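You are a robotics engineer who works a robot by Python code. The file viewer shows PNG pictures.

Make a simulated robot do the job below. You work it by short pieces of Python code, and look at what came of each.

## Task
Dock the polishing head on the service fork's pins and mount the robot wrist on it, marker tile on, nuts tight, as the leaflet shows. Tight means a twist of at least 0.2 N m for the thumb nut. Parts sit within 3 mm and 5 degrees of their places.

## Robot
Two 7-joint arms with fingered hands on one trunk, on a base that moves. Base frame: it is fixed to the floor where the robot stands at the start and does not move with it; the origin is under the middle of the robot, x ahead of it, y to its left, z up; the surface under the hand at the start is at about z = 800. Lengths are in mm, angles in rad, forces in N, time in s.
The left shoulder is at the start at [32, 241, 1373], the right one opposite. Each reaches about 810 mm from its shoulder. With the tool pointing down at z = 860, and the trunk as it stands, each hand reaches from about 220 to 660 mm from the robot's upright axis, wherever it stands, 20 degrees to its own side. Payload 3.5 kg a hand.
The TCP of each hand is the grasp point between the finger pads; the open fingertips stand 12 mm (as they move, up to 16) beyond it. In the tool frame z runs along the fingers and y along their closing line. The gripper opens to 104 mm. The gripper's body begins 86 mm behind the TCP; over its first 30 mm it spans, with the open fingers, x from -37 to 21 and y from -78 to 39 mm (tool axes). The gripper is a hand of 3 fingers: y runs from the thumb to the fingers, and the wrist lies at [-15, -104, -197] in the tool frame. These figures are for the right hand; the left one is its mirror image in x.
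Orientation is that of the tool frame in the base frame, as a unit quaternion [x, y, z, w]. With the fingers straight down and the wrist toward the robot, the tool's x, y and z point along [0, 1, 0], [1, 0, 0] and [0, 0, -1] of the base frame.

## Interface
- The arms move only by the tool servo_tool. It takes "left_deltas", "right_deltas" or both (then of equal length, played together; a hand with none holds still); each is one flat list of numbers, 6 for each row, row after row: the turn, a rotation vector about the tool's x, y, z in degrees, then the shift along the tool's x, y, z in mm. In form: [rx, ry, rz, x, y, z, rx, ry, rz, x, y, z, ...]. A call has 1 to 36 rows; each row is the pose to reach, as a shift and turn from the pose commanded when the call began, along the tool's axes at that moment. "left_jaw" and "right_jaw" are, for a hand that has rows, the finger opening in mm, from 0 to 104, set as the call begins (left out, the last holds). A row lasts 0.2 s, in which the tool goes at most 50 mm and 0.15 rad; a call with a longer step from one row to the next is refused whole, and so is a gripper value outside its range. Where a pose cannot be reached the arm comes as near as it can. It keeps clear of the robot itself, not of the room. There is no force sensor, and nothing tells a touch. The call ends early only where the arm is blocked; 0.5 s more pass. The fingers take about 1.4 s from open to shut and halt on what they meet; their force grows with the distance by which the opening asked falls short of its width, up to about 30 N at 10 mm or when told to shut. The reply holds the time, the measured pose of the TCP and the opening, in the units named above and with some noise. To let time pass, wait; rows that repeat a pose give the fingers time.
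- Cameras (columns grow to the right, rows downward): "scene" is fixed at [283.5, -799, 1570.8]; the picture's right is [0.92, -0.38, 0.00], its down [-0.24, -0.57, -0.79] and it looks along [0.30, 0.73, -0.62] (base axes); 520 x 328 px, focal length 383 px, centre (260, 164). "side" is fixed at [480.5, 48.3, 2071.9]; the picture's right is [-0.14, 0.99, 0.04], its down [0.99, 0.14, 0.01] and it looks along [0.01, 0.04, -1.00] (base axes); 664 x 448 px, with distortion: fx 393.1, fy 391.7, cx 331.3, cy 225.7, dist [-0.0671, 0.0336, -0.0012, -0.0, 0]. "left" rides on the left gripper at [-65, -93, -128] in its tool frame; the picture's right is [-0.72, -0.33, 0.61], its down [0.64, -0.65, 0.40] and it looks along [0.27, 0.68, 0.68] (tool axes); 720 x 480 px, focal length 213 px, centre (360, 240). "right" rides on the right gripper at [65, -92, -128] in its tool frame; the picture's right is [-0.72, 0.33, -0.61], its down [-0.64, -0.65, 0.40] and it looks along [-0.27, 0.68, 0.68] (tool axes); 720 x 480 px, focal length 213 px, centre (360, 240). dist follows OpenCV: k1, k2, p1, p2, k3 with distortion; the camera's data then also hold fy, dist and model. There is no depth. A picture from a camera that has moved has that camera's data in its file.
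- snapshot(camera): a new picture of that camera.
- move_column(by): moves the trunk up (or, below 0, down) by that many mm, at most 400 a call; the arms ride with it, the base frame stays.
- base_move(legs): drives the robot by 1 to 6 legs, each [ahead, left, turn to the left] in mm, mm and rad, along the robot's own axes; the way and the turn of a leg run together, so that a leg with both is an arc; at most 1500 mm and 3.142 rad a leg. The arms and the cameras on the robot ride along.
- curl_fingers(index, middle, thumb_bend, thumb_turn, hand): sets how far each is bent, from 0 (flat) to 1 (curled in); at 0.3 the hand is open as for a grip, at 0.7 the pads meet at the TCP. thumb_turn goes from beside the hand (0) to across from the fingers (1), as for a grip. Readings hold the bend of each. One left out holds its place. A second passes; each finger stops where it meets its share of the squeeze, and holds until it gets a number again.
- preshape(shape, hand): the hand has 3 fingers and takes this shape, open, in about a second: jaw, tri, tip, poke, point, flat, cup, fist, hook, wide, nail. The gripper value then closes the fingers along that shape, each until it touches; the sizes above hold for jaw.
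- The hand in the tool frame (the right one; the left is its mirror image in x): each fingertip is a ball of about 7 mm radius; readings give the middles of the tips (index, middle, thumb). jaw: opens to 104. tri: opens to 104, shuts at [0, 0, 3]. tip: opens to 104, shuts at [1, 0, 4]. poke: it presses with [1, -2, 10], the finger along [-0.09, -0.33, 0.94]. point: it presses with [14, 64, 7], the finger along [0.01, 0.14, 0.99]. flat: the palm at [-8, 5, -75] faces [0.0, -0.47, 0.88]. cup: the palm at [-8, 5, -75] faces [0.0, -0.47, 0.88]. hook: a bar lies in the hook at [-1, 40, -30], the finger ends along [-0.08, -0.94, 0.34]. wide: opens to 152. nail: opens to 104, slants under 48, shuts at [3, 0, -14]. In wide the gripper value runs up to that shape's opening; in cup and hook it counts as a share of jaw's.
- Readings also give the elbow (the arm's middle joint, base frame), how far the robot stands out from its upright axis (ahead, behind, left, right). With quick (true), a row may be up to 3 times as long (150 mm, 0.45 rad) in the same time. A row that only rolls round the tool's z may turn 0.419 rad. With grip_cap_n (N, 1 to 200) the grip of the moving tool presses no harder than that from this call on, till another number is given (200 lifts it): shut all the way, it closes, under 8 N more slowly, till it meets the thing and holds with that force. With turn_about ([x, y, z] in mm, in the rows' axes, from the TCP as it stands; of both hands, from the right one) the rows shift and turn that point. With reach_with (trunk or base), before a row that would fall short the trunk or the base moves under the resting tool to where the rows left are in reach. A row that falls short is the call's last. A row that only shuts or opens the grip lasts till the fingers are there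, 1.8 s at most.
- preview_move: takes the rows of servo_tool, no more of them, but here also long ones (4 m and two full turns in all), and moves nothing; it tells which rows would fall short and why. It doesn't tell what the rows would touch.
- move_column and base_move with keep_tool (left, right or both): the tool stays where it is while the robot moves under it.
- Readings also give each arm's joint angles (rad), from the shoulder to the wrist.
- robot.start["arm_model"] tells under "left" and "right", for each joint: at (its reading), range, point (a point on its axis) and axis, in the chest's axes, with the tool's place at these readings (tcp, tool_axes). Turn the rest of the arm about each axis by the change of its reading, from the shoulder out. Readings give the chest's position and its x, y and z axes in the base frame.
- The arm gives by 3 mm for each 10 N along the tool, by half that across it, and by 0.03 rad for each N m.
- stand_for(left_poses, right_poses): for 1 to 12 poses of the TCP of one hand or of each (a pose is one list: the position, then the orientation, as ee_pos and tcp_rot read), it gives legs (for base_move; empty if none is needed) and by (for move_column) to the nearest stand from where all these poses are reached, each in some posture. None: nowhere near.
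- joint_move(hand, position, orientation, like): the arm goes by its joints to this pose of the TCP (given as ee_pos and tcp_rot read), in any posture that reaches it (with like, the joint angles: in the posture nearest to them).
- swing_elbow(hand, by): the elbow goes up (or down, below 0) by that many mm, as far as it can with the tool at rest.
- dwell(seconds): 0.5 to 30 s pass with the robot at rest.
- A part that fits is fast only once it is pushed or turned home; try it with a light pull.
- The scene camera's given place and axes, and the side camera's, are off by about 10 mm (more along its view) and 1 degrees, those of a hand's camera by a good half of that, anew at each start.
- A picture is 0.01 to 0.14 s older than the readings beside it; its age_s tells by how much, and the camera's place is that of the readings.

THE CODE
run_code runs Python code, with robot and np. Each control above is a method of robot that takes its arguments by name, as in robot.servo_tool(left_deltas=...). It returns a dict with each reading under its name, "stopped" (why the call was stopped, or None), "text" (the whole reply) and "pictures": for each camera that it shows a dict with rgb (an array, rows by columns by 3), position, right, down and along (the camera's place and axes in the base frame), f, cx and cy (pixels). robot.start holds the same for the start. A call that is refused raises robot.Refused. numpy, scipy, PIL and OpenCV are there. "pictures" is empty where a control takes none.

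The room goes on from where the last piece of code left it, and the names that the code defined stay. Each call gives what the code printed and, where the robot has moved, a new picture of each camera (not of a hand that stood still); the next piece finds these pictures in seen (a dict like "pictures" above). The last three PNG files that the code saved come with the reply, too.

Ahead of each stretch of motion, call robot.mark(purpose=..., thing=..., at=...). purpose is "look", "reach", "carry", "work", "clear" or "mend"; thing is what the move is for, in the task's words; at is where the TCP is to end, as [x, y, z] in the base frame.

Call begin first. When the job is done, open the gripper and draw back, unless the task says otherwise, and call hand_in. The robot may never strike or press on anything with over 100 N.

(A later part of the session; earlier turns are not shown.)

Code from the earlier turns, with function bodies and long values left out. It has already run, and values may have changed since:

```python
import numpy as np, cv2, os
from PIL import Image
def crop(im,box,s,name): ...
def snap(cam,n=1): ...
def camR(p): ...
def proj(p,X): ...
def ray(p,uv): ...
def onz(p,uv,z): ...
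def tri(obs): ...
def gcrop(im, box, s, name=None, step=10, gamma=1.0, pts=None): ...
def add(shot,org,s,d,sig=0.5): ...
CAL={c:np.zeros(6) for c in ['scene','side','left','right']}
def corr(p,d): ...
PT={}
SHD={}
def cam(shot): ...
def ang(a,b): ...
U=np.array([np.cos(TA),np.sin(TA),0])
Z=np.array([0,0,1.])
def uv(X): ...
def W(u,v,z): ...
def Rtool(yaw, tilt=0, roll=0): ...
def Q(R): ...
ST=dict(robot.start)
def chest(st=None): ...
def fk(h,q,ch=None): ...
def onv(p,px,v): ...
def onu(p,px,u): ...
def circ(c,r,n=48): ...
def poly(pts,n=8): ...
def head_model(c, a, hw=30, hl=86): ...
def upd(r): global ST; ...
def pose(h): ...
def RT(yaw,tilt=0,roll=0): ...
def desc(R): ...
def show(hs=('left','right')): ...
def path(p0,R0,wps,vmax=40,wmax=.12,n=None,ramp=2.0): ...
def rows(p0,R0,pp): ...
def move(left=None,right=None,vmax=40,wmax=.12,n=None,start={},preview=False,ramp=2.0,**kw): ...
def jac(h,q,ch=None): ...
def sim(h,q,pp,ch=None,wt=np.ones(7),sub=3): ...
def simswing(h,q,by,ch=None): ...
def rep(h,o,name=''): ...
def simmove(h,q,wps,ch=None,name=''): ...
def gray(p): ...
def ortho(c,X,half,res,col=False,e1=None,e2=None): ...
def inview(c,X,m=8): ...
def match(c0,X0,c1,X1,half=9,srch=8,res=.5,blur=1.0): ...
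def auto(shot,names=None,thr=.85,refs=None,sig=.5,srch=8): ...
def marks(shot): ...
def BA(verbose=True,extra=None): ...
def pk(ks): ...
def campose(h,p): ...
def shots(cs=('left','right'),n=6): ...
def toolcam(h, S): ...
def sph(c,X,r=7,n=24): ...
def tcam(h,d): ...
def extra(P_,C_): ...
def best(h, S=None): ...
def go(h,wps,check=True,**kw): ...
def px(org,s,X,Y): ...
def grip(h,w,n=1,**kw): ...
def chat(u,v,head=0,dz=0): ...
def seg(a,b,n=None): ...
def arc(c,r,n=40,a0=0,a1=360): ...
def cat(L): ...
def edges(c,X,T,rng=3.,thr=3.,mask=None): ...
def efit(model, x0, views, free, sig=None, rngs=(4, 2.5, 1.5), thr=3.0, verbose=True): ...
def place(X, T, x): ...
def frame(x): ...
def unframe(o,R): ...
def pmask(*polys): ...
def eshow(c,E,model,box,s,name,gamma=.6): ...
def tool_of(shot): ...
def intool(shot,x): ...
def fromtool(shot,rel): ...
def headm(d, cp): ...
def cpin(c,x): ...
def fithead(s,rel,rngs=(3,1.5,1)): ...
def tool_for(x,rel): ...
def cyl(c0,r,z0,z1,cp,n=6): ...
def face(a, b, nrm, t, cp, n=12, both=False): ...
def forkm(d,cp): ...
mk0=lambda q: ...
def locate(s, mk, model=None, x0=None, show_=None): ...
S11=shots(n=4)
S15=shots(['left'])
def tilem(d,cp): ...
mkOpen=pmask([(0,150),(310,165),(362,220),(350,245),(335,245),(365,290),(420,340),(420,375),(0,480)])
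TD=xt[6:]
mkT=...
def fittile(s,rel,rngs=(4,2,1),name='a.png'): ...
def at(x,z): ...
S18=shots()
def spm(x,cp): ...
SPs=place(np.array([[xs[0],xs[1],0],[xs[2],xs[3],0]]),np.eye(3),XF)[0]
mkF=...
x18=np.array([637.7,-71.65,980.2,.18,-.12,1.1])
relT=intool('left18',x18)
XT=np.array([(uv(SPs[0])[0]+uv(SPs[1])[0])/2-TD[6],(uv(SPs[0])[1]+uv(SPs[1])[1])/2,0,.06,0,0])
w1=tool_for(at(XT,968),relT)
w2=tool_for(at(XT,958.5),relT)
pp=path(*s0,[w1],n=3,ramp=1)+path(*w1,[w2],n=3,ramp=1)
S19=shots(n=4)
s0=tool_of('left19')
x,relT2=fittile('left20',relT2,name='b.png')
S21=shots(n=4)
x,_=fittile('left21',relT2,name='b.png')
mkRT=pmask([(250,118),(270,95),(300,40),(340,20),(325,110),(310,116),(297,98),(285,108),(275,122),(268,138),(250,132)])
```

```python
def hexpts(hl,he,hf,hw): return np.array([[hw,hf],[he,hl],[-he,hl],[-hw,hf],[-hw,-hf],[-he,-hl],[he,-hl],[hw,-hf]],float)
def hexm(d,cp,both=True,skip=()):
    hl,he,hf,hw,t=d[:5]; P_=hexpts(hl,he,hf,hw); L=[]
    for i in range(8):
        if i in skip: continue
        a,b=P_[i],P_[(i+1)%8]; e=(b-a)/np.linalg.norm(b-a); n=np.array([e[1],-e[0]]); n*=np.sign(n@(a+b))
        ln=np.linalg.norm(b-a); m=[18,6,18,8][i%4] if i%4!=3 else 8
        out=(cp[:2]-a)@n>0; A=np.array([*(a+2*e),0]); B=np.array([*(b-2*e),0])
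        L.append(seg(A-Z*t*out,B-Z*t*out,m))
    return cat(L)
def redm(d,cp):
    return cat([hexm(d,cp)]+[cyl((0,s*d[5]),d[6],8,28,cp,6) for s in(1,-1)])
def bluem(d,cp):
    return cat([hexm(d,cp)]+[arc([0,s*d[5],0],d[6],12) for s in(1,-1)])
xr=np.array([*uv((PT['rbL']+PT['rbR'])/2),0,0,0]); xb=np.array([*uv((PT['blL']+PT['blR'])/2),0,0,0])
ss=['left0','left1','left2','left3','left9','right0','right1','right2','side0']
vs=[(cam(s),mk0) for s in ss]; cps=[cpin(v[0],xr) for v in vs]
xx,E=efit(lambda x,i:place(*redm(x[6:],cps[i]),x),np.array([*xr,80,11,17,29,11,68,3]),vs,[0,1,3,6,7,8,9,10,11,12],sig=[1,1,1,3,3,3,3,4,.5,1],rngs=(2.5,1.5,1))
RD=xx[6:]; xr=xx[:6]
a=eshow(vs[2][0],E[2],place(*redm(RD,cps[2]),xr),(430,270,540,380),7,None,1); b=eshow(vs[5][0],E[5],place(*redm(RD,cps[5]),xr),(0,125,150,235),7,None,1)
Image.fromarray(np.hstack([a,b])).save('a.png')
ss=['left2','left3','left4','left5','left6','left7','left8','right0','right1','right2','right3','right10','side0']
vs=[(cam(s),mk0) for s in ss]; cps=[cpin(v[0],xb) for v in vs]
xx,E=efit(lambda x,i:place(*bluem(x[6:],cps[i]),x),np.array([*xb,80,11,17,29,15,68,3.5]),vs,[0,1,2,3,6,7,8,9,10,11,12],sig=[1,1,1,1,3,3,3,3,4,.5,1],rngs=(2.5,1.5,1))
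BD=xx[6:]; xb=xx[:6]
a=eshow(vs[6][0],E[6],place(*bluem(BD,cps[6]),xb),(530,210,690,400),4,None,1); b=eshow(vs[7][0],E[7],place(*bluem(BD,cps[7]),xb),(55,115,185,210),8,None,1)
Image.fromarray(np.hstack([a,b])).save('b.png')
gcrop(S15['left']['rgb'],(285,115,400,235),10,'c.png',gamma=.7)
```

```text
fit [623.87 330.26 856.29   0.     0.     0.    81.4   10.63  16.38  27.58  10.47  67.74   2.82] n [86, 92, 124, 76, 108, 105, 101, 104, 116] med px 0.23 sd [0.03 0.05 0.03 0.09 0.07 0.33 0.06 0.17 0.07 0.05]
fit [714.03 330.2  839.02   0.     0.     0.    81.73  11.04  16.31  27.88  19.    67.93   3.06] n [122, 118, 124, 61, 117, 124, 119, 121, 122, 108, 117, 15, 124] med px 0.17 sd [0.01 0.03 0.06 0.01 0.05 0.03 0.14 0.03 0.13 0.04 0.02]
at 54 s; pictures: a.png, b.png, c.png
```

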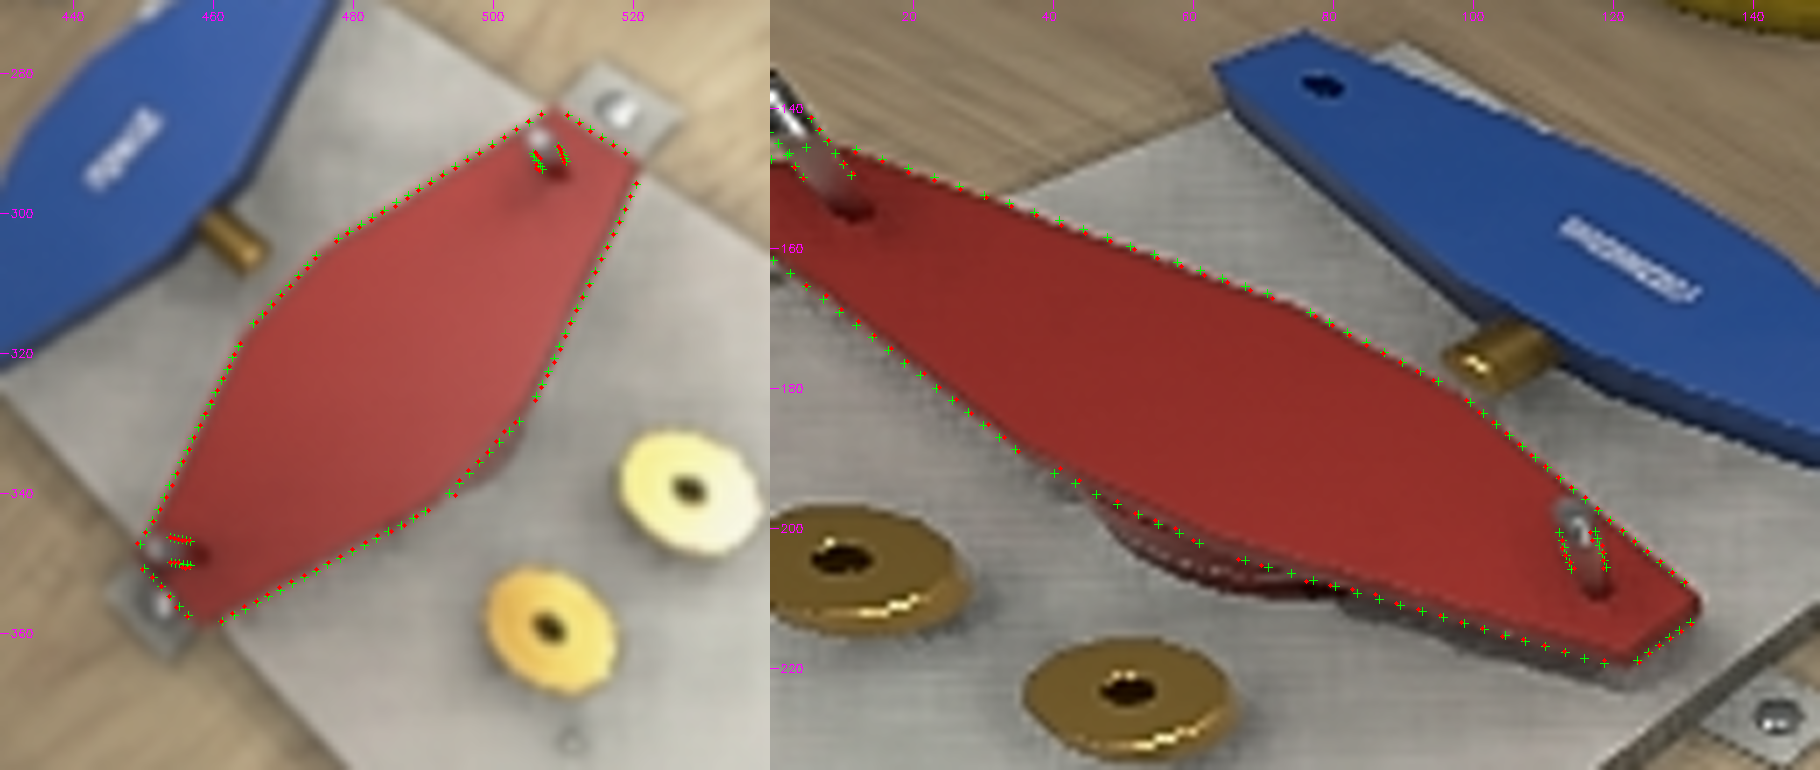

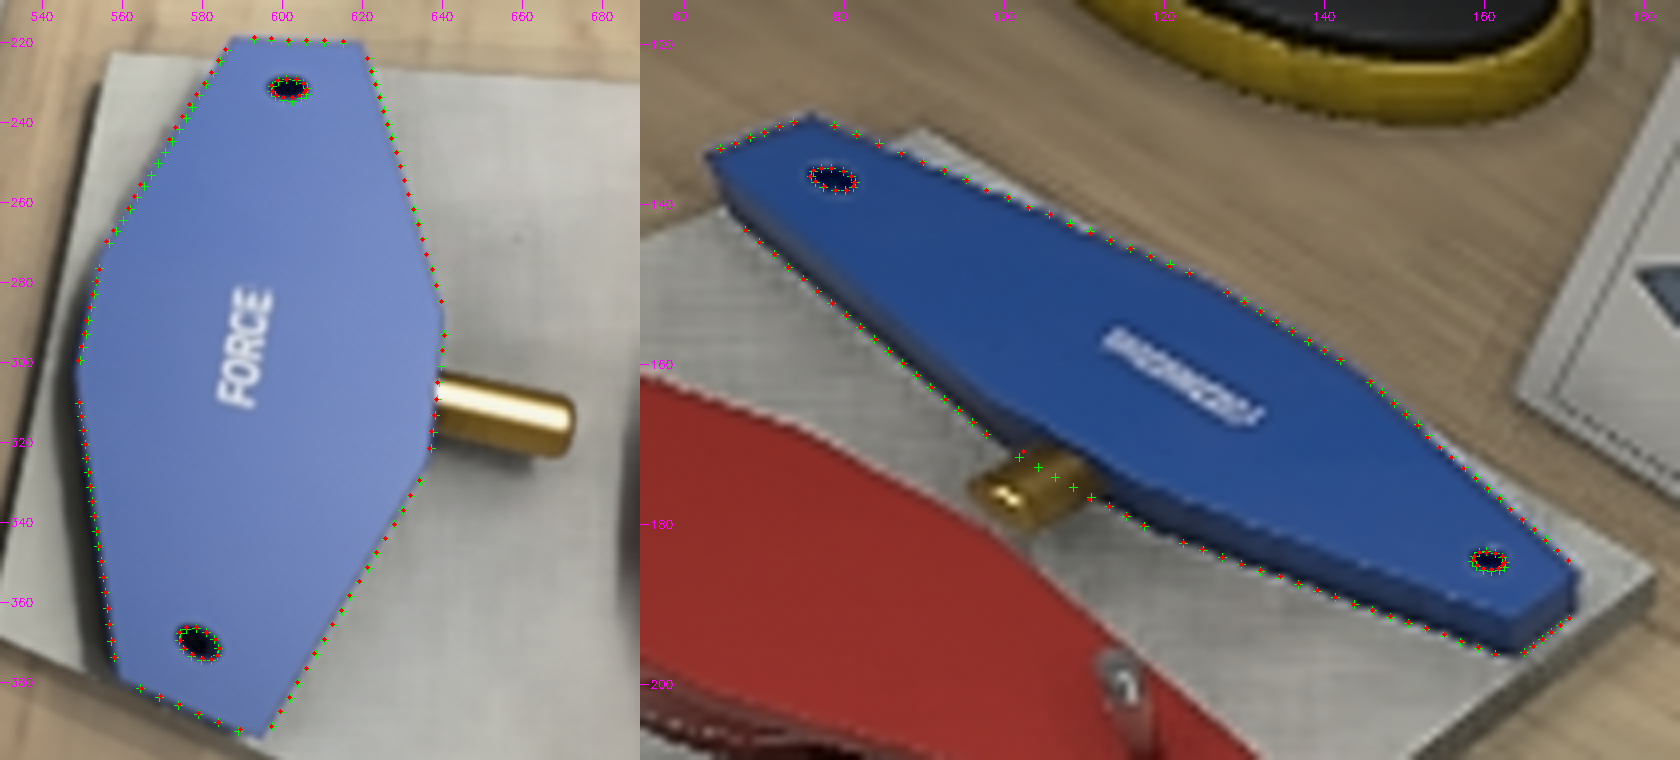

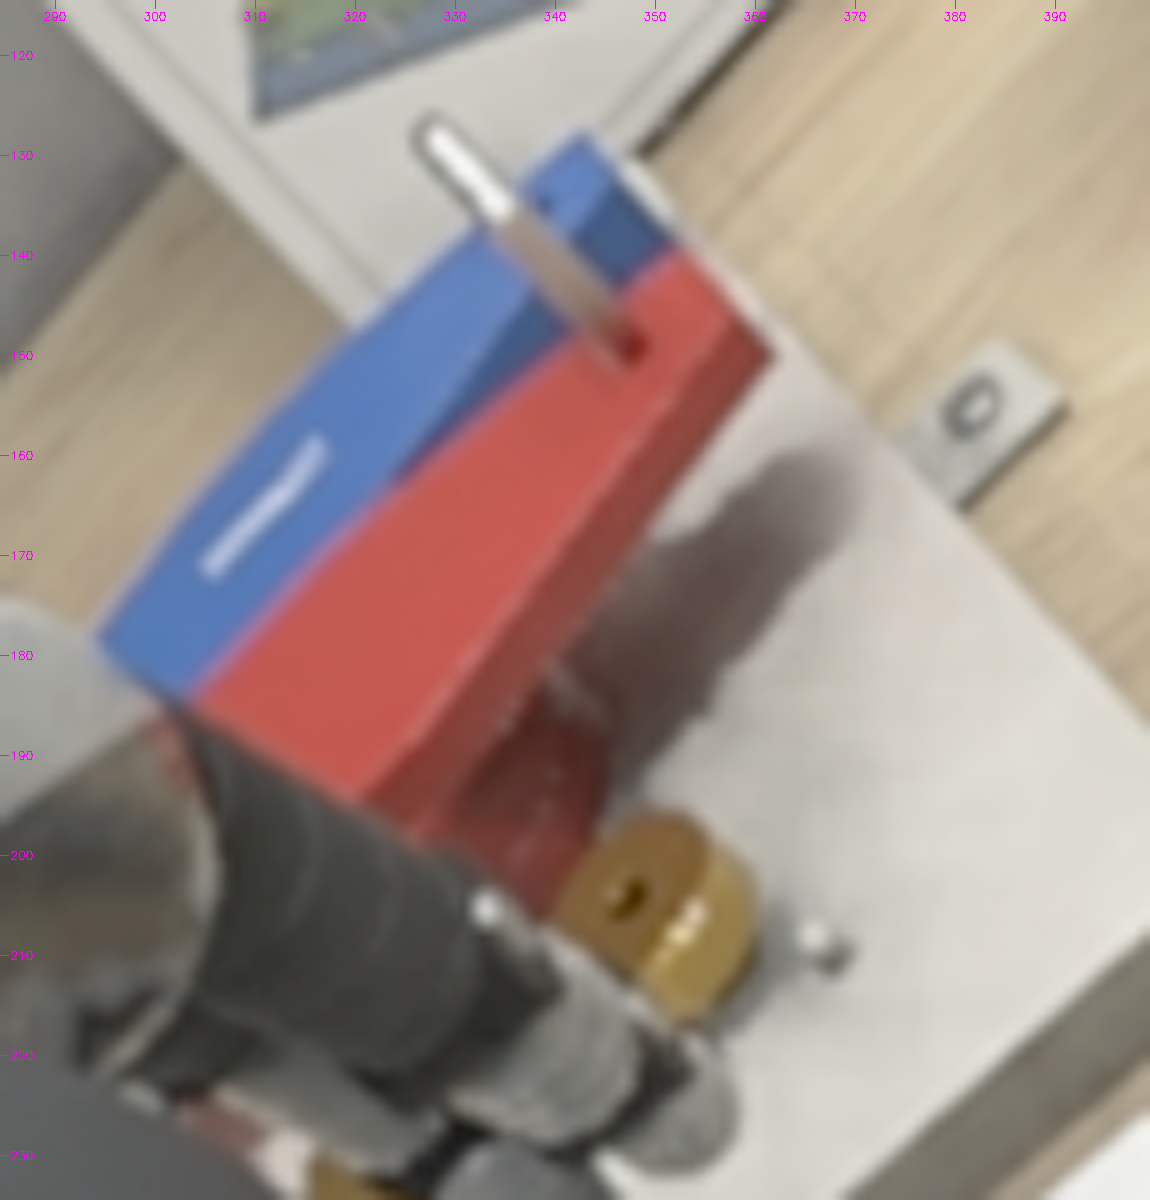

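```python
bu,bv=uv(np.array([38.5,-24.5,0]))[:2]; print(bu,bv,chat(bu,bv,0,20)[0],ST['chest position'])
for dz in [-100,-140]:
    print('---',dz); d=20-dz
    q=simmove('left',ST['left_joint angles'],[(W(648,-76,990),RT(0)),(W(620,100,1050),RT(0)),(W(624,329,900+d),RT(0))],None,'over')
    ch=chat(bu,bv,0,dz); q=sim('left',q,[(W(624,329,900),RT(0))],ch)[0][0]
    q=simmove('left',q,[(W(624,329,855),RT(0))],ch,'red')
    q=simmove('left',q,[(W(624,329,930),RT(0)),(W(600,250,1040),RT(0)),(W(544,70,1050),RT(0)),(W(544,70,1017),RT(0))],ch,'red put')
    q=simmove('left',q,[(W(544,70,1075),RT(0)),(W(620,220,1060),RT(0)),(W(714,329,900),RT(0)),(W(714,329,833),RT(0))],ch,'blue')
    q=simmove('left',q,[(W(714,329,900),RT(0)),(W(640,250,1070),RT(0)),(W(544,70,1085),RT(0)),(W(544,70,1032),RT(0))],ch,'blue put')
    q=simmove('right',ST['right_joint angles'],[(W(500,-222,980+d),RT(-8))],None,'r over')
    q=sim('right',q,[(W(500,-222,980),RT(-8))],ch)[0][0]
    q=simmove('right',q,[(W(515,-215,895),RT(-8))],ch,'r grasp')
    q=simmove('right',q,[(W(515,-215,1000),RT(-8)),(W(520,-130,1170),RT(40)),(W(544,70,1170),RT(90)),(W(544,70,1135),RT(90))],ch,'r put')
```

```text
34.715579673028856 -29.619732071130993 [  46.42  -24.5  1396.  ] [49.2, -25.1, 1395.0]
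--- -100
over elbow vmax 431 zmin 1232 end elbow [ 260.  431. 1276.] wrist vmax 344 q [ 0.76  1.03 -0.93  1.42  0.86 -0.82  0.58] margin [1.91 0.31 1.41 0.58 2.01 0.71 1.95]
red elbow vmax 439 zmin 1141 end elbow [ 268.  429. 1141.] wrist vmax 344 q [ 0.7   1.03 -0.93  1.41  0.78 -0.72  0.64] margin [1.85 1.43 1.64 1.01 2.05 1.21 2.36]
red put elbow vmax 453 zmin 1140 end elbow [ 353.  341. 1140.] wrist vmax 344 q [ 1.03  0.68 -1.04  2.07  0.56 -1.68  1.21] margin [1.86 1.08 1.53 0.42 1.96 0.26 1.79]
blue elbow vmax 419 zmin 1123 end elbow [ 346.  335. 1123.] wrist vmax 344 q [ 0.95  0.65 -0.88  0.69  1.   -0.64  0.1 ] margin [1.83 1.05 1.54 0.42 1.87 0.24 1.8 ]
blue put elbow vmax 420 zmin 1126 end elbow [ 358.  341. 1150.] wrist vmax 344 q [ 1.08  0.68 -1.04  2.08  0.6  -1.71  1.21] margin [1.8  1.07 1.53 0.42 1.88 0.22 1.79]
r over elbow vmax -434 zmin 1216 end elbow [ 225. -434. 1226.] wrist vmax -222 q [ 0.87  0.53 -1.01  1.93  0.45 -1.57  1.03] margin [1.83 0.94 1.52 0.39 2.41 0.44 1.97]
r grasp elbow vmax -424 zmin 1073 end elbow [ 224. -424. 1073.] wrist vmax -215 q [ 0.79  0.5  -1.08  1.81  0.29 -1.39  1.07] margin [1.94 0.91 1.49 0.51 2.45 0.41 1.93]
r put elbow vmax -197 zmin 1075 end elbow [ 346. -198. 1256.] wrist vmax -34 q [ 1.53 -0.32 -0.9   0.72  1.38 -1.46 -0.78] margin [1.37 0.07 1.49 0.51 1.46 0.27 1.93]
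--- -140
over elbow vmax 439 zmin 1232 end elbow [ 259.  439. 1291.] wrist vmax 344 q [ 0.8   1.08 -0.9   1.49  0.9  -0.91  0.57] margin [1.94 0.31 1.41 0.58 1.97 0.71 1.95]
red elbow vmax 451 zmin 1120 end elbow [ 267.  444. 1120.] wrist vmax 344 q [ 0.73  1.12 -0.89  1.55  0.81 -0.81  0.67] margin [1.88 1.4  1.67 0.89 2.   1.12 2.33]
red put elbow vmax 460 zmin 1119 end elbow [ 371.  339. 1119.] wrist vmax 344 q [ 1.14  0.68 -1.01  2.13  0.66 -1.78  1.22] margin [1.76 1.08 1.56 0.38 1.9  0.17 1.78]
blue elbow vmax 421 zmin 1092 end elbow [ 338.  367. 1092.] wrist vmax 344 q [ 0.94  0.77 -0.86  0.95  0.92 -0.76  0.25] margin [1.72 1.07 1.57 0.38 1.93 0.15 1.79]
blue put elbow vmax 421 zmin 1096 end elbow [ 376.  338. 1128.] wrist vmax 344 q [ 1.18  0.68 -1.    2.13  0.69 -1.8   1.22] margin [1.69 1.06 1.57 0.38 1.91 0.13 1.78]
r over elbow vmax -434 zmin 1217 end elbow [ 238. -434. 1242.] wrist vmax -222 q [ 0.95  0.53 -0.97  1.96  0.52 -1.66  1.03] margin [1.83 0.93 1.52 0.39 2.34 0.35 1.98]
r grasp elbow vmax -432 zmin 1044 end elbow [ 239. -432. 1044.] wrist vmax -215 q [ 0.86  0.52 -1.05  1.92  0.35 -1.51  1.07] margin [2.   0.93 1.51 0.44 2.37 0.29 1.93]
r put elbow vmax -193 zmin 1047 end elbow [ 354. -197. 1234.] wrist vmax -34 q [ 1.61 -0.33 -0.84  0.73  1.38 -1.52 -0.73] margin [1.27 0.05 1.52 0.48 1.46 0.17 1.93]
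at 54 s; pictures: none, as the robot has not moved
```

```python
robot.mark(purpose='reach',thing='red plate',at=W(624,329,855.5).tolist())
s={h:best(h) for h in('left','right')}
wl=[(W(648,-77,990),RT(0)),(W(632,60,1045),RT(0)),(W(624,329,1020),RT(0))]
wr=[(W(480,-228,1110),RT(-6))]
r=move(left=wl,right=wr,start=s,vmax=42); show()
S22=shots()
r=upd(robot.move_column(by=-120)); show()
S23=shots()
gcrop(S22['right']['rgb'],(120,20,360,220),6,'a.png',step=20,gamma=.8)
```

```text
left uvz [ 623.65  328.2  1020.8 ] yaw,tilt,roll [-0.3  -0.24 -0.1 ] w 97.3 elbow [ 265.52  434.98 1291.7 ] q [0.86, 1.066, -1.103, 1.419, 0.885, -0.766, 0.642]
right uvz [ 479.46 -227.84 1112.1 ] yaw,tilt,roll [-6.06 -0.09  0.24] w 103.7 elbow [ 216.21 -450.47 1233.5 ] q [0.864, 0.599, -0.997, 2.035, 0.489, -1.592, 1.035]
t 56.9 base [45.5, -23.5, -0.001] chest [49.0, -25.1, 1395.4] [0.9997, 0.0013, -0.0256]
shots 22
left uvz [622.84 328.21 901.1 ] yaw,tilt,roll [-0.13 -0.24 -0.1 ] w 97.3 elbow [ 257.55  432.16 1133.5 ] q [0.592, 1.014, -0.653, 1.511, 0.784, -0.901, 0.529]
right uvz [ 478.86 -228.47  992.1 ] yaw,tilt,roll [-5.81 -0.24  0.08] w 103.7 elbow [ 206.75 -409.26 1051.7 ] q [0.661, 0.442, -0.707, 2.112, 0.307, -1.74, 0.803]
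t 59.3 base [45.5, -23.5, -0.001] chest [67.4, -24.8, 1275.6] [0.997, 0.0013, -0.078]
shots 23
at 60 s; pictures: scene, right, left, side, a.png
```

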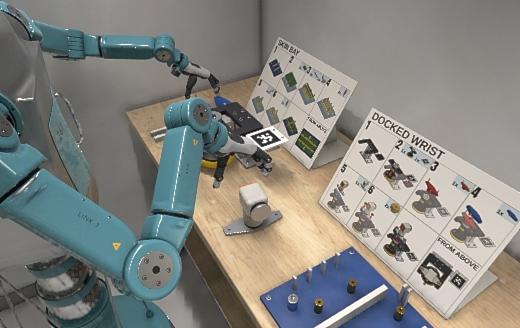

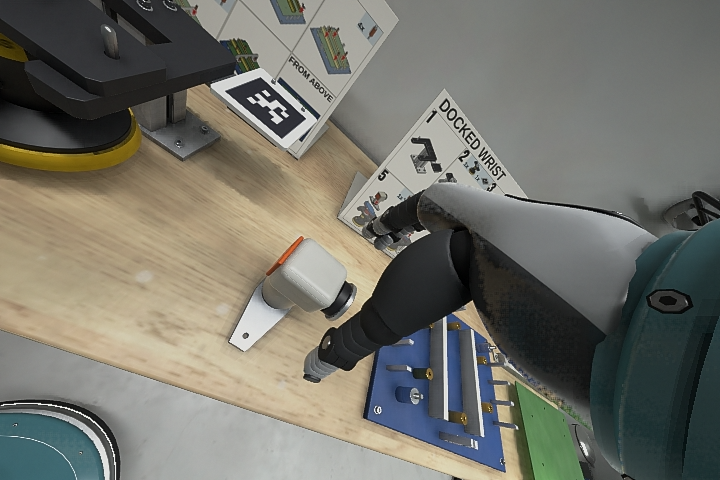

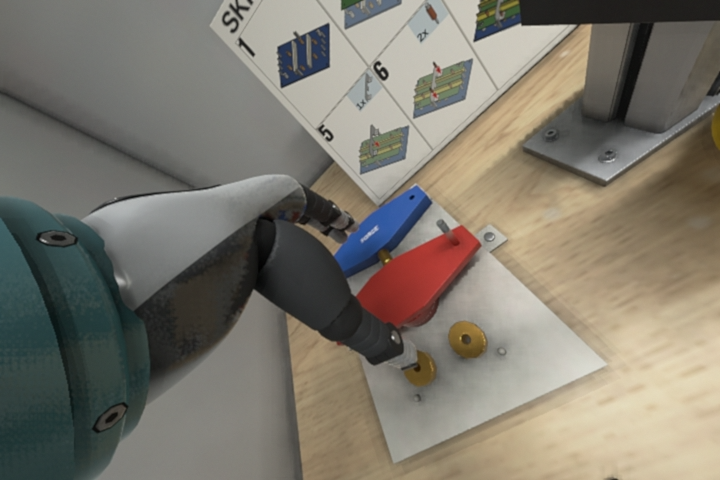

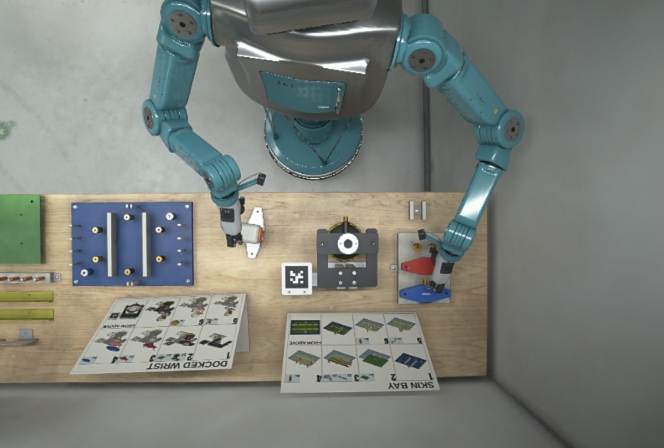

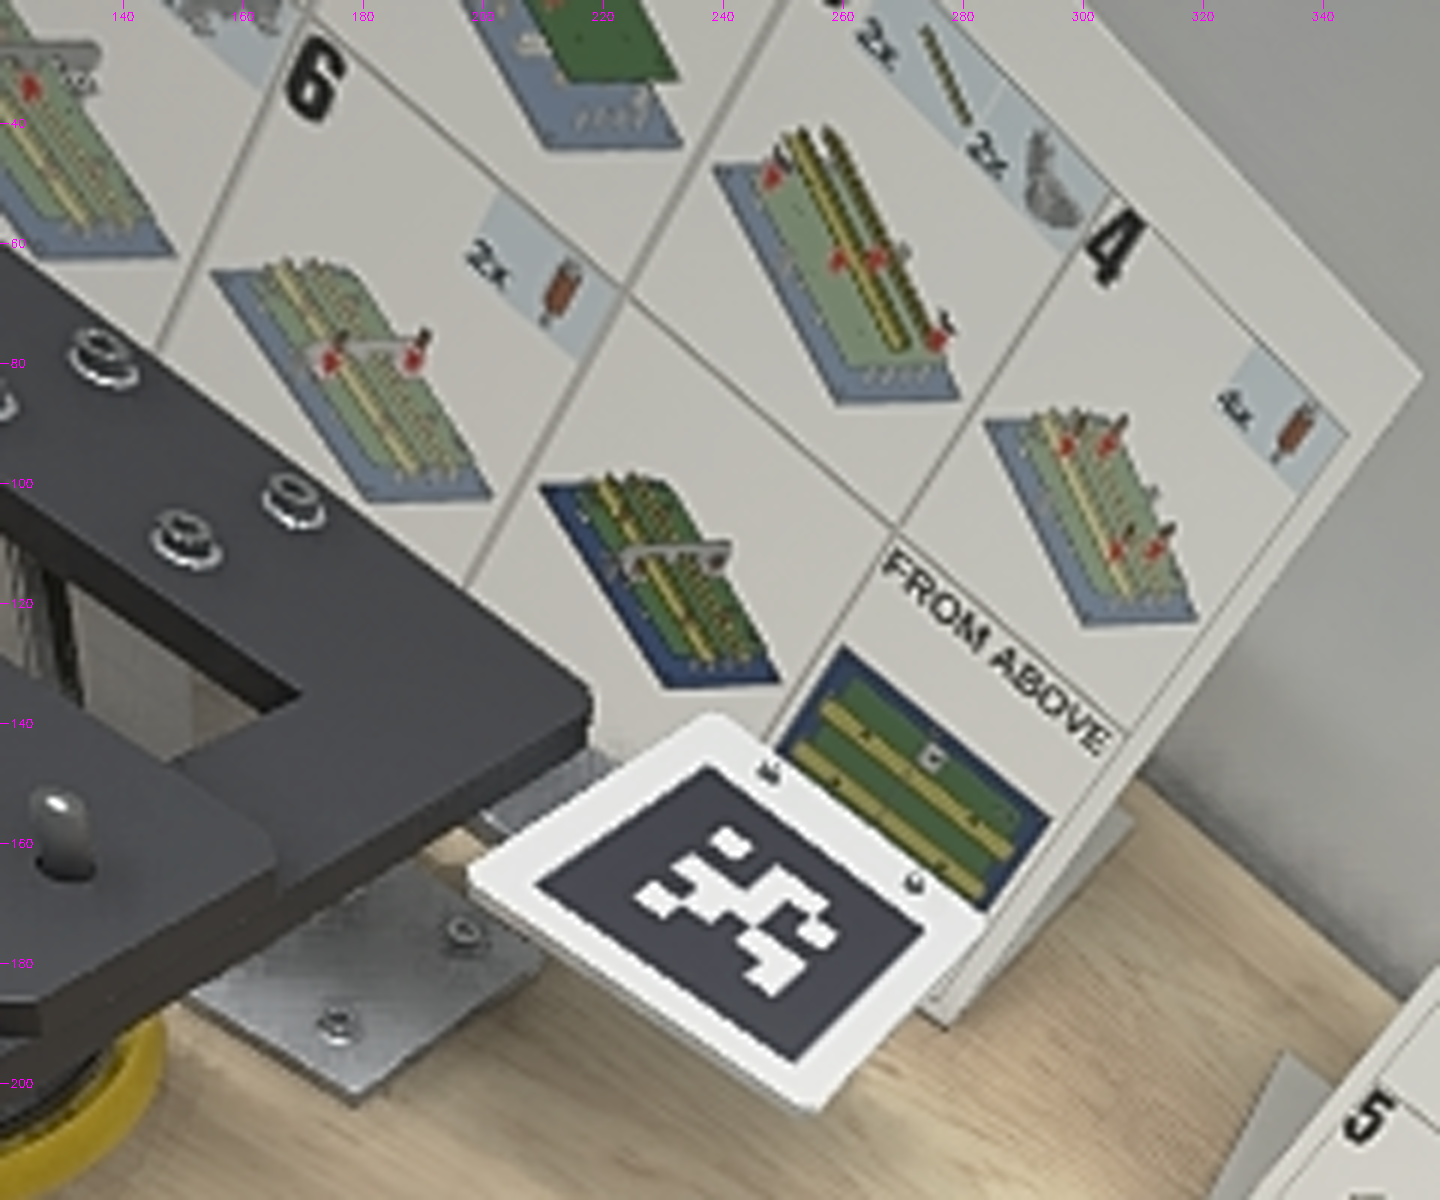

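```python
print(ST['left_fingertips'],ST['left_bend'])
for s in('left22','left23'): auto(s,['trNR','trNL','nutR','nutL','trS','blR','blL','d1','d2'])
add('left23',(0,0),1,dict(),1)
SD=BA(False,extra=extra); print(SHD['left23'],CAL['left'])
def fitred(s,x,mk,rngs=(3,1.5,1),name='a.png',box=(310,195,500,370),sig=[3,3,3,2,3,3],mod=None):
    mod=mod or (lambda cp:redm(RD,cp)); cp=cpin(cam(s),x)
    x,E=efit(lambda x,i:place(*mod(cp),x),x,[(cam(s),mk)],range(6),sig=sig,rngs=rngs); rel=intool(s,x); print(rel[0])
    eshow(cam(s),E[0],place(*mod(cp),x),box,7,name,gamma=1); return x,rel
x23,relR=fitred('left23',xr,mkOpen,sig=[3,3,1,2,.3,.3])
print(uv(tool_of('left23')[0]),uv(best('left')[0]))
```

```text
[[-5.9, 57.9, 2.8], [10.9, 59.2, 4.3], [0.3, -59.3, 0.4]] [0.3, 0.3, 0.35, 0.97]
left22 {'trNR': ([0.0, 0.3], 0.98), 'trNL': ([-0.8, 0.6], 0.98), 'nutR': ([-0.1, -0.1], 0.94), 'nutL': ([-0.2, -0.2], 0.96), 'trS': ([-2.2, -0.8], 0.89), 'blR': ([-0.5, 0.3], 0.99), 'blL': ([-0.3, 0.5], 0.99)}
left23 {'trNR': ([0.6, 0.3], 0.97), 'trNL': ([1.7, -0.4], 0.91), 'trS': ([0.6, -0.3], 0.9), 'blR': ([-0.6, -0.8], 0.99)}
[-0.   -0.   -0.   -0.08  0.09 -0.74] [-0.01  0.   -0.   -3.51  3.62  1.72]
fit [624.32 329.69 853.49   0.23   0.18   0.18] n [70] med px 0.09 sd [0.25 0.08 0.48 0.16 0.2  0.3 ]
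[ 0.34  0.9  47.45]
[623.32 329.18 900.93] [623.57 328.7  900.38]
at 62 s; pictures: a.png
```

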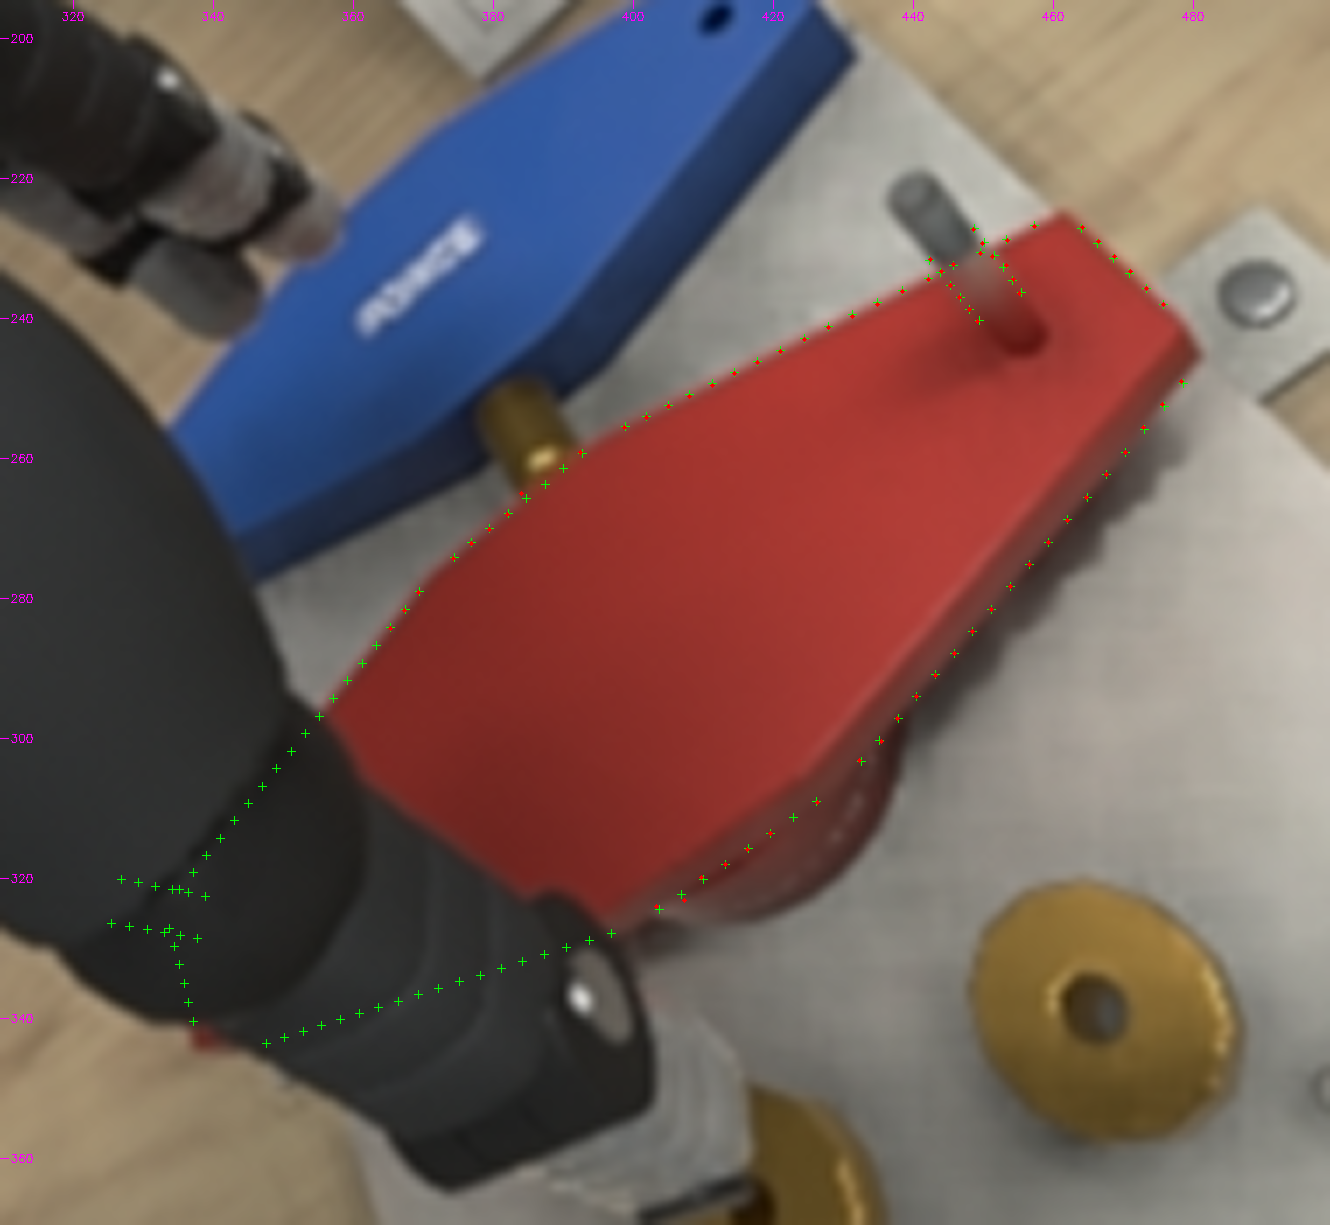

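```python
ss=['left23','left22','left15','left2','left3','left9','right0','right1','right2','side0']
mk15=lambda q: mkOpen(q)&(q[:,1]<197)
vs=[(cam(s),mk15 if s=='left15' else mkOpen if s in('left22','left23') else mk0) for s in ss]; cps=[cpin(v[0],xr) for v in vs]
xx,E=efit(lambda x,i:place(*redm(x[6:],cps[i]),x),np.array([*xr,*RD]),vs,[0,1,2,3,6,7,8,9,10,11,12],sig=[1,1,2,1,3,3,3,3,4,.5,1],rngs=(2,1.5,1))
RD=xx[6:]; xr=xx[:6]
x23,relR=fitred('left23',xr,mkOpen,sig=[3,3,1,2,.3,.3])
eshow(vs[2][0],E[2],place(*redm(RD,cps[2]),xr),(285,115,400,215),10,'b.png',1);
```

```text
fit [624.07 330.26 854.38  -0.08   0.     0.    81.85  10.86  15.31  28.12   8.33  67.95   2.78] n [71, 85, 43, 124, 80, 108, 106, 101, 102, 116] med px 0.18 sd [0.03 0.04 0.11 0.03 0.07 0.06 0.31 0.06 0.21 0.06 0.04]
fit [623.45 330.01 854.05   0.32   0.18  -0.09] n [68] med px 0.07 sd [0.28 0.08 0.48 0.17 0.2  0.28]
[ 0.66  0.03 46.88]
at 62 s; pictures: a.png, b.png
```

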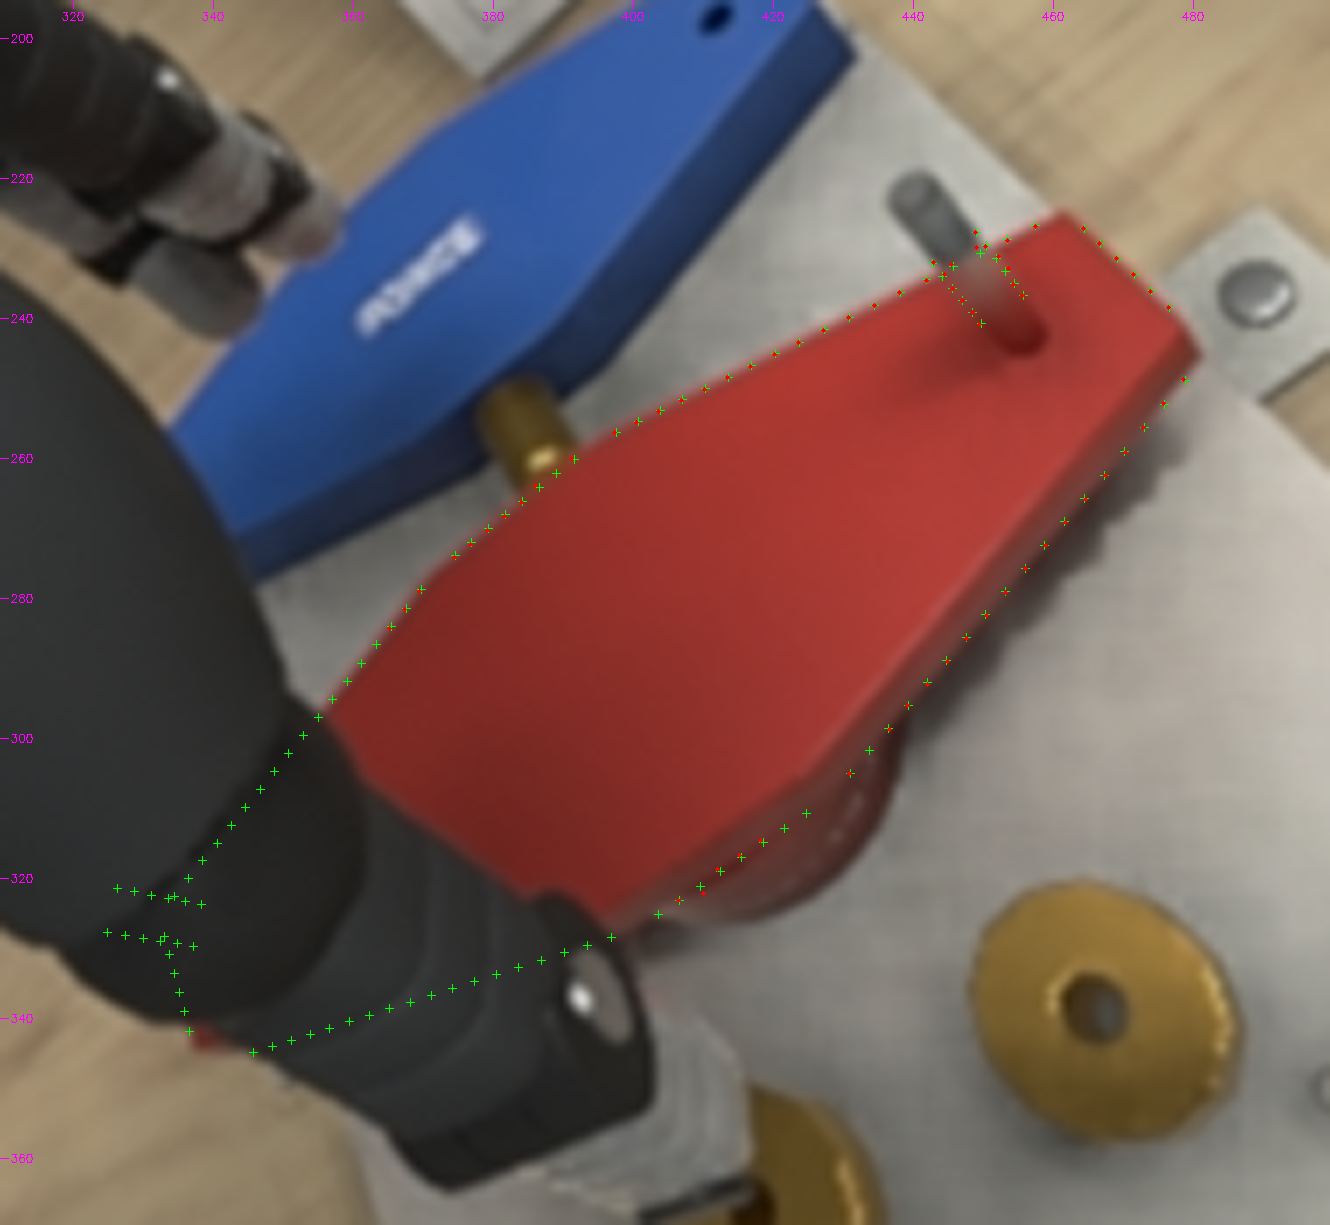

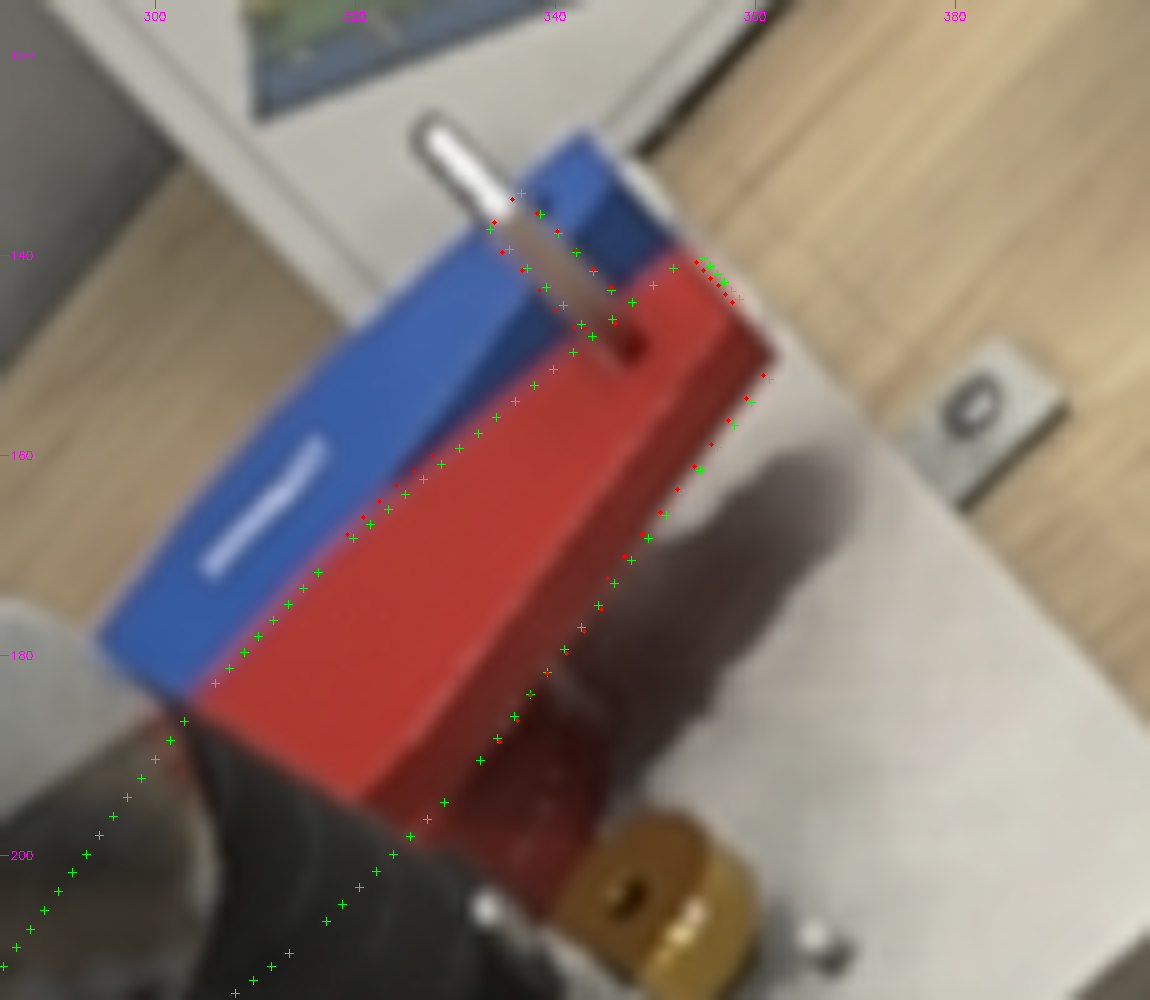

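```python
s0=tool_of('left23')
g=W(623.9,330.1-1.3,853.5)
r=move(left=[(g,RT(0))],n=6,ramp=2,start={'left':s0},left_jaw=74,grip_cap_n=20); show(['left']); print(ST['left_fingertips'],ST['left_bend'])
S24=shots(['left'],4)
mkG=pmask([(0,150),(310,165),(345,205),(366,228),(362,245),(345,252),(356,288),(392,298),(410,320),(412,352),(370,356),(300,325),(0,480)])
x,relR=fitred('left24',xr,mkG,sig=[3,3,1,2,.3,.3],box=(290,180,480,370))
```

```text
left uvz [624.76 328.24 851.8 ] yaw,tilt,roll [-0.13 -0.16 -0.01] w 74.8 elbow [ 257.23  416.25 1111.  ] q [0.559, 0.937, -0.675, 1.391, 0.737, -0.798, 0.504]
t 65.9 base [45.5, -23.5, -0.001] chest [68.2, -25.1, 1275.1] [0.9969, 0.0013, -0.0785]
[[-6.7, 44.5, 3.8], [10.8, 45.4, 4.3], [0.3, -44.7, 2.9]] [0.41, 0.41, 0.42, 0.99]
shots 24
fit [623.08 330.91 854.89  -0.13   0.04  -0.76] n [64] med px 0.12 sd [0.14 0.05 0.21 0.12 0.13 0.33]
[ 1.25 -1.05 -0.83]
at 66 s; pictures: scene, left, side, a.png
```

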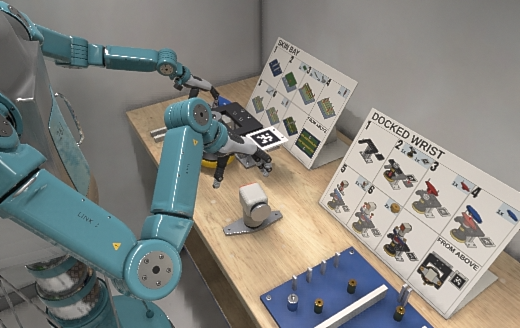

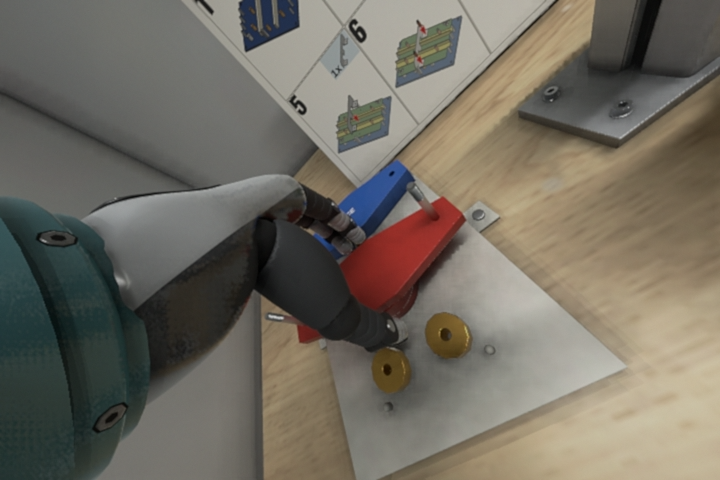

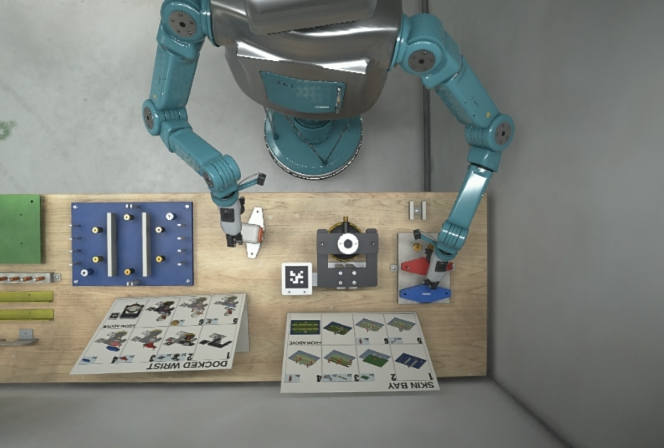

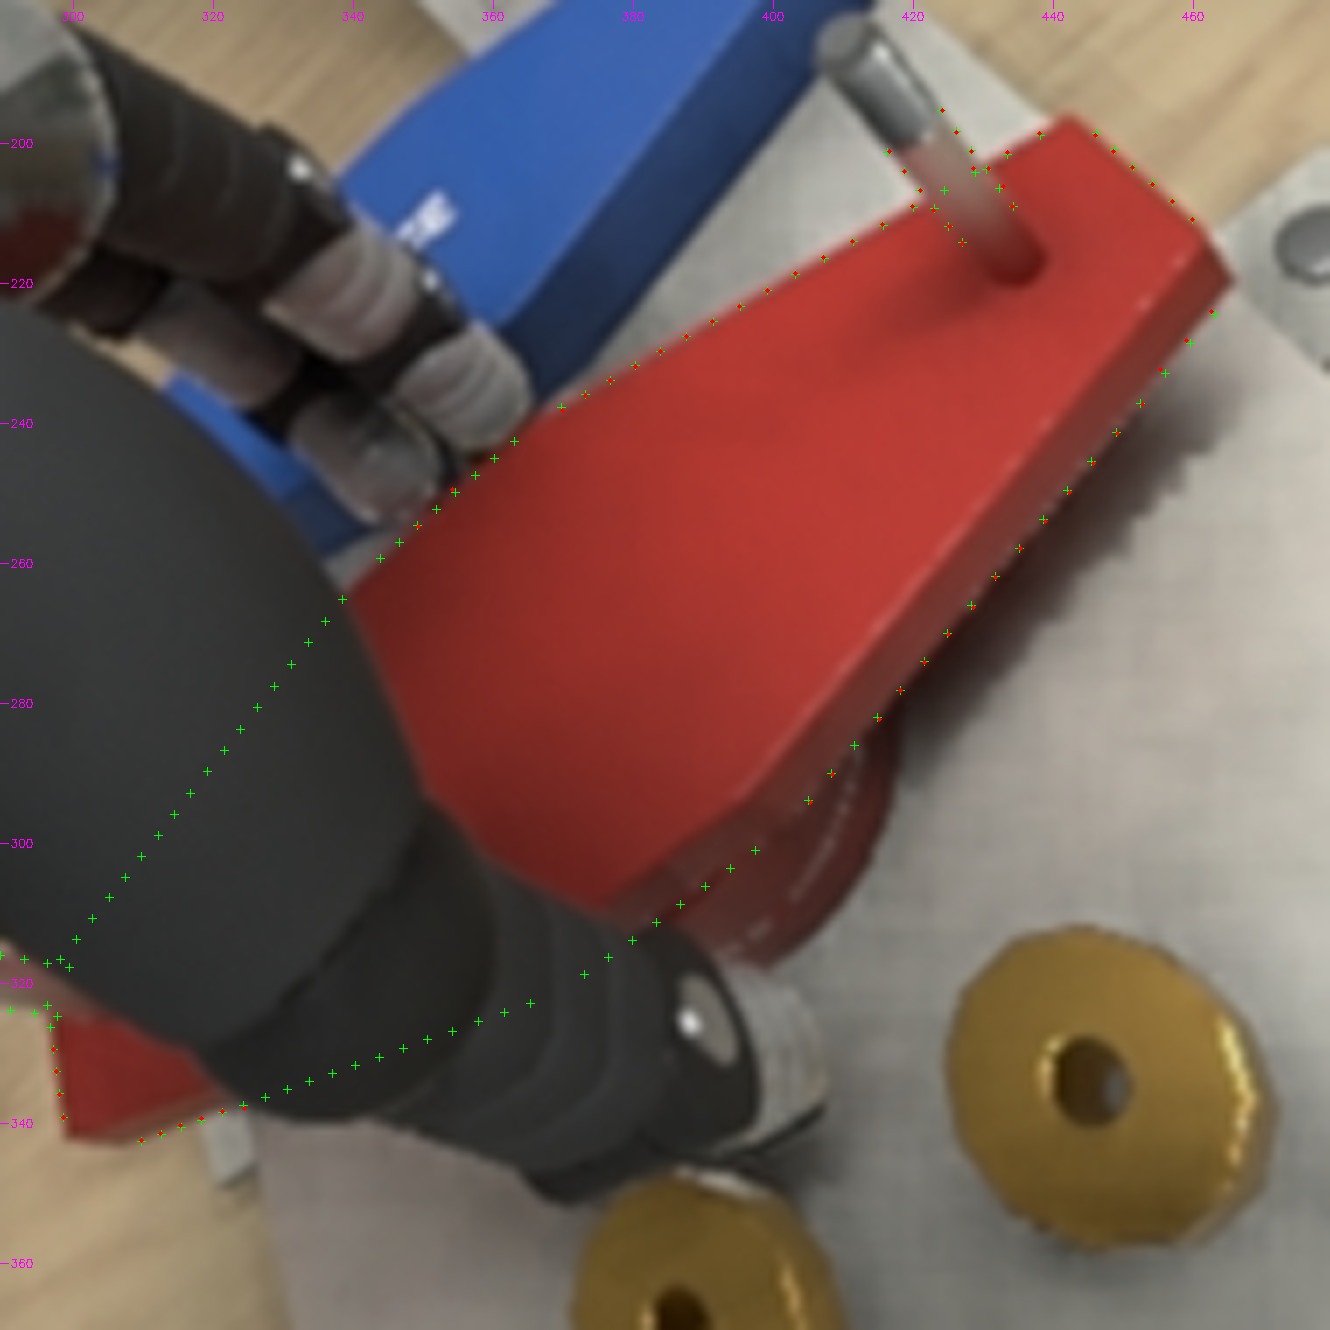

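```python
r=grip('left',0)
robot.mark(purpose='carry',thing='red plate',at=W(544,69,1010).tolist())
p,R=best('left')
r=move(left=[(p+Z*55,R)],vmax=15,start={'left':(p,R)}); show(['left']); print(ST['left_fingertips'])
S25=shots(['left'],4); S25['scene']=snap('scene',4)
mkG=pmask([(0,150),(310,165),(345,205),(368,230),(362,245),(345,256),(356,286),(392,292),(404,310),(402,330),(370,338),(330,338),(300,322),(0,300)])
x,relR=fitred('left25',fromtool('left25',relR),mkG,box=(260,170,480,360))
gcrop(S25['scene']['rgb'],(160,50,250,140),10,'b.png',gamma=.8)
```

```text
width 50.4 [[-5.5, 31.7, 4.0], [11.4, 32.9, 4.4], [-0.2, -33.0, 3.0]] [0.51, 0.5, 0.51, 1.0]
left uvz [624.86 327.52 907.7 ] yaw,tilt,roll [-0.3  -0.24 -0.1 ] w 47.6 elbow [ 253.67  434.73 1135.  ] q [0.597, 1.018, -0.635, 1.527, 0.791, -0.925, 0.524]
t 69.1 base [45.5, -23.5, -0.001] chest [68.4, -24.9, 1275.1] [0.9969, 0.0013, -0.0788]
[[-5.5, 31.7, 4.0], [10.5, 31.8, 3.6], [-0.2, -33.0, 3.0]]
shots 25
fit [623.06 330.02 909.94   0.14  -1.13  -0.15] n [73] med px 0.06 sd [0.13 0.05 0.21 0.11 0.15 0.3 ]
[ 1.2  -0.85 -0.51]
at 69 s; pictures: scene, left, side, a.png, b.png
```

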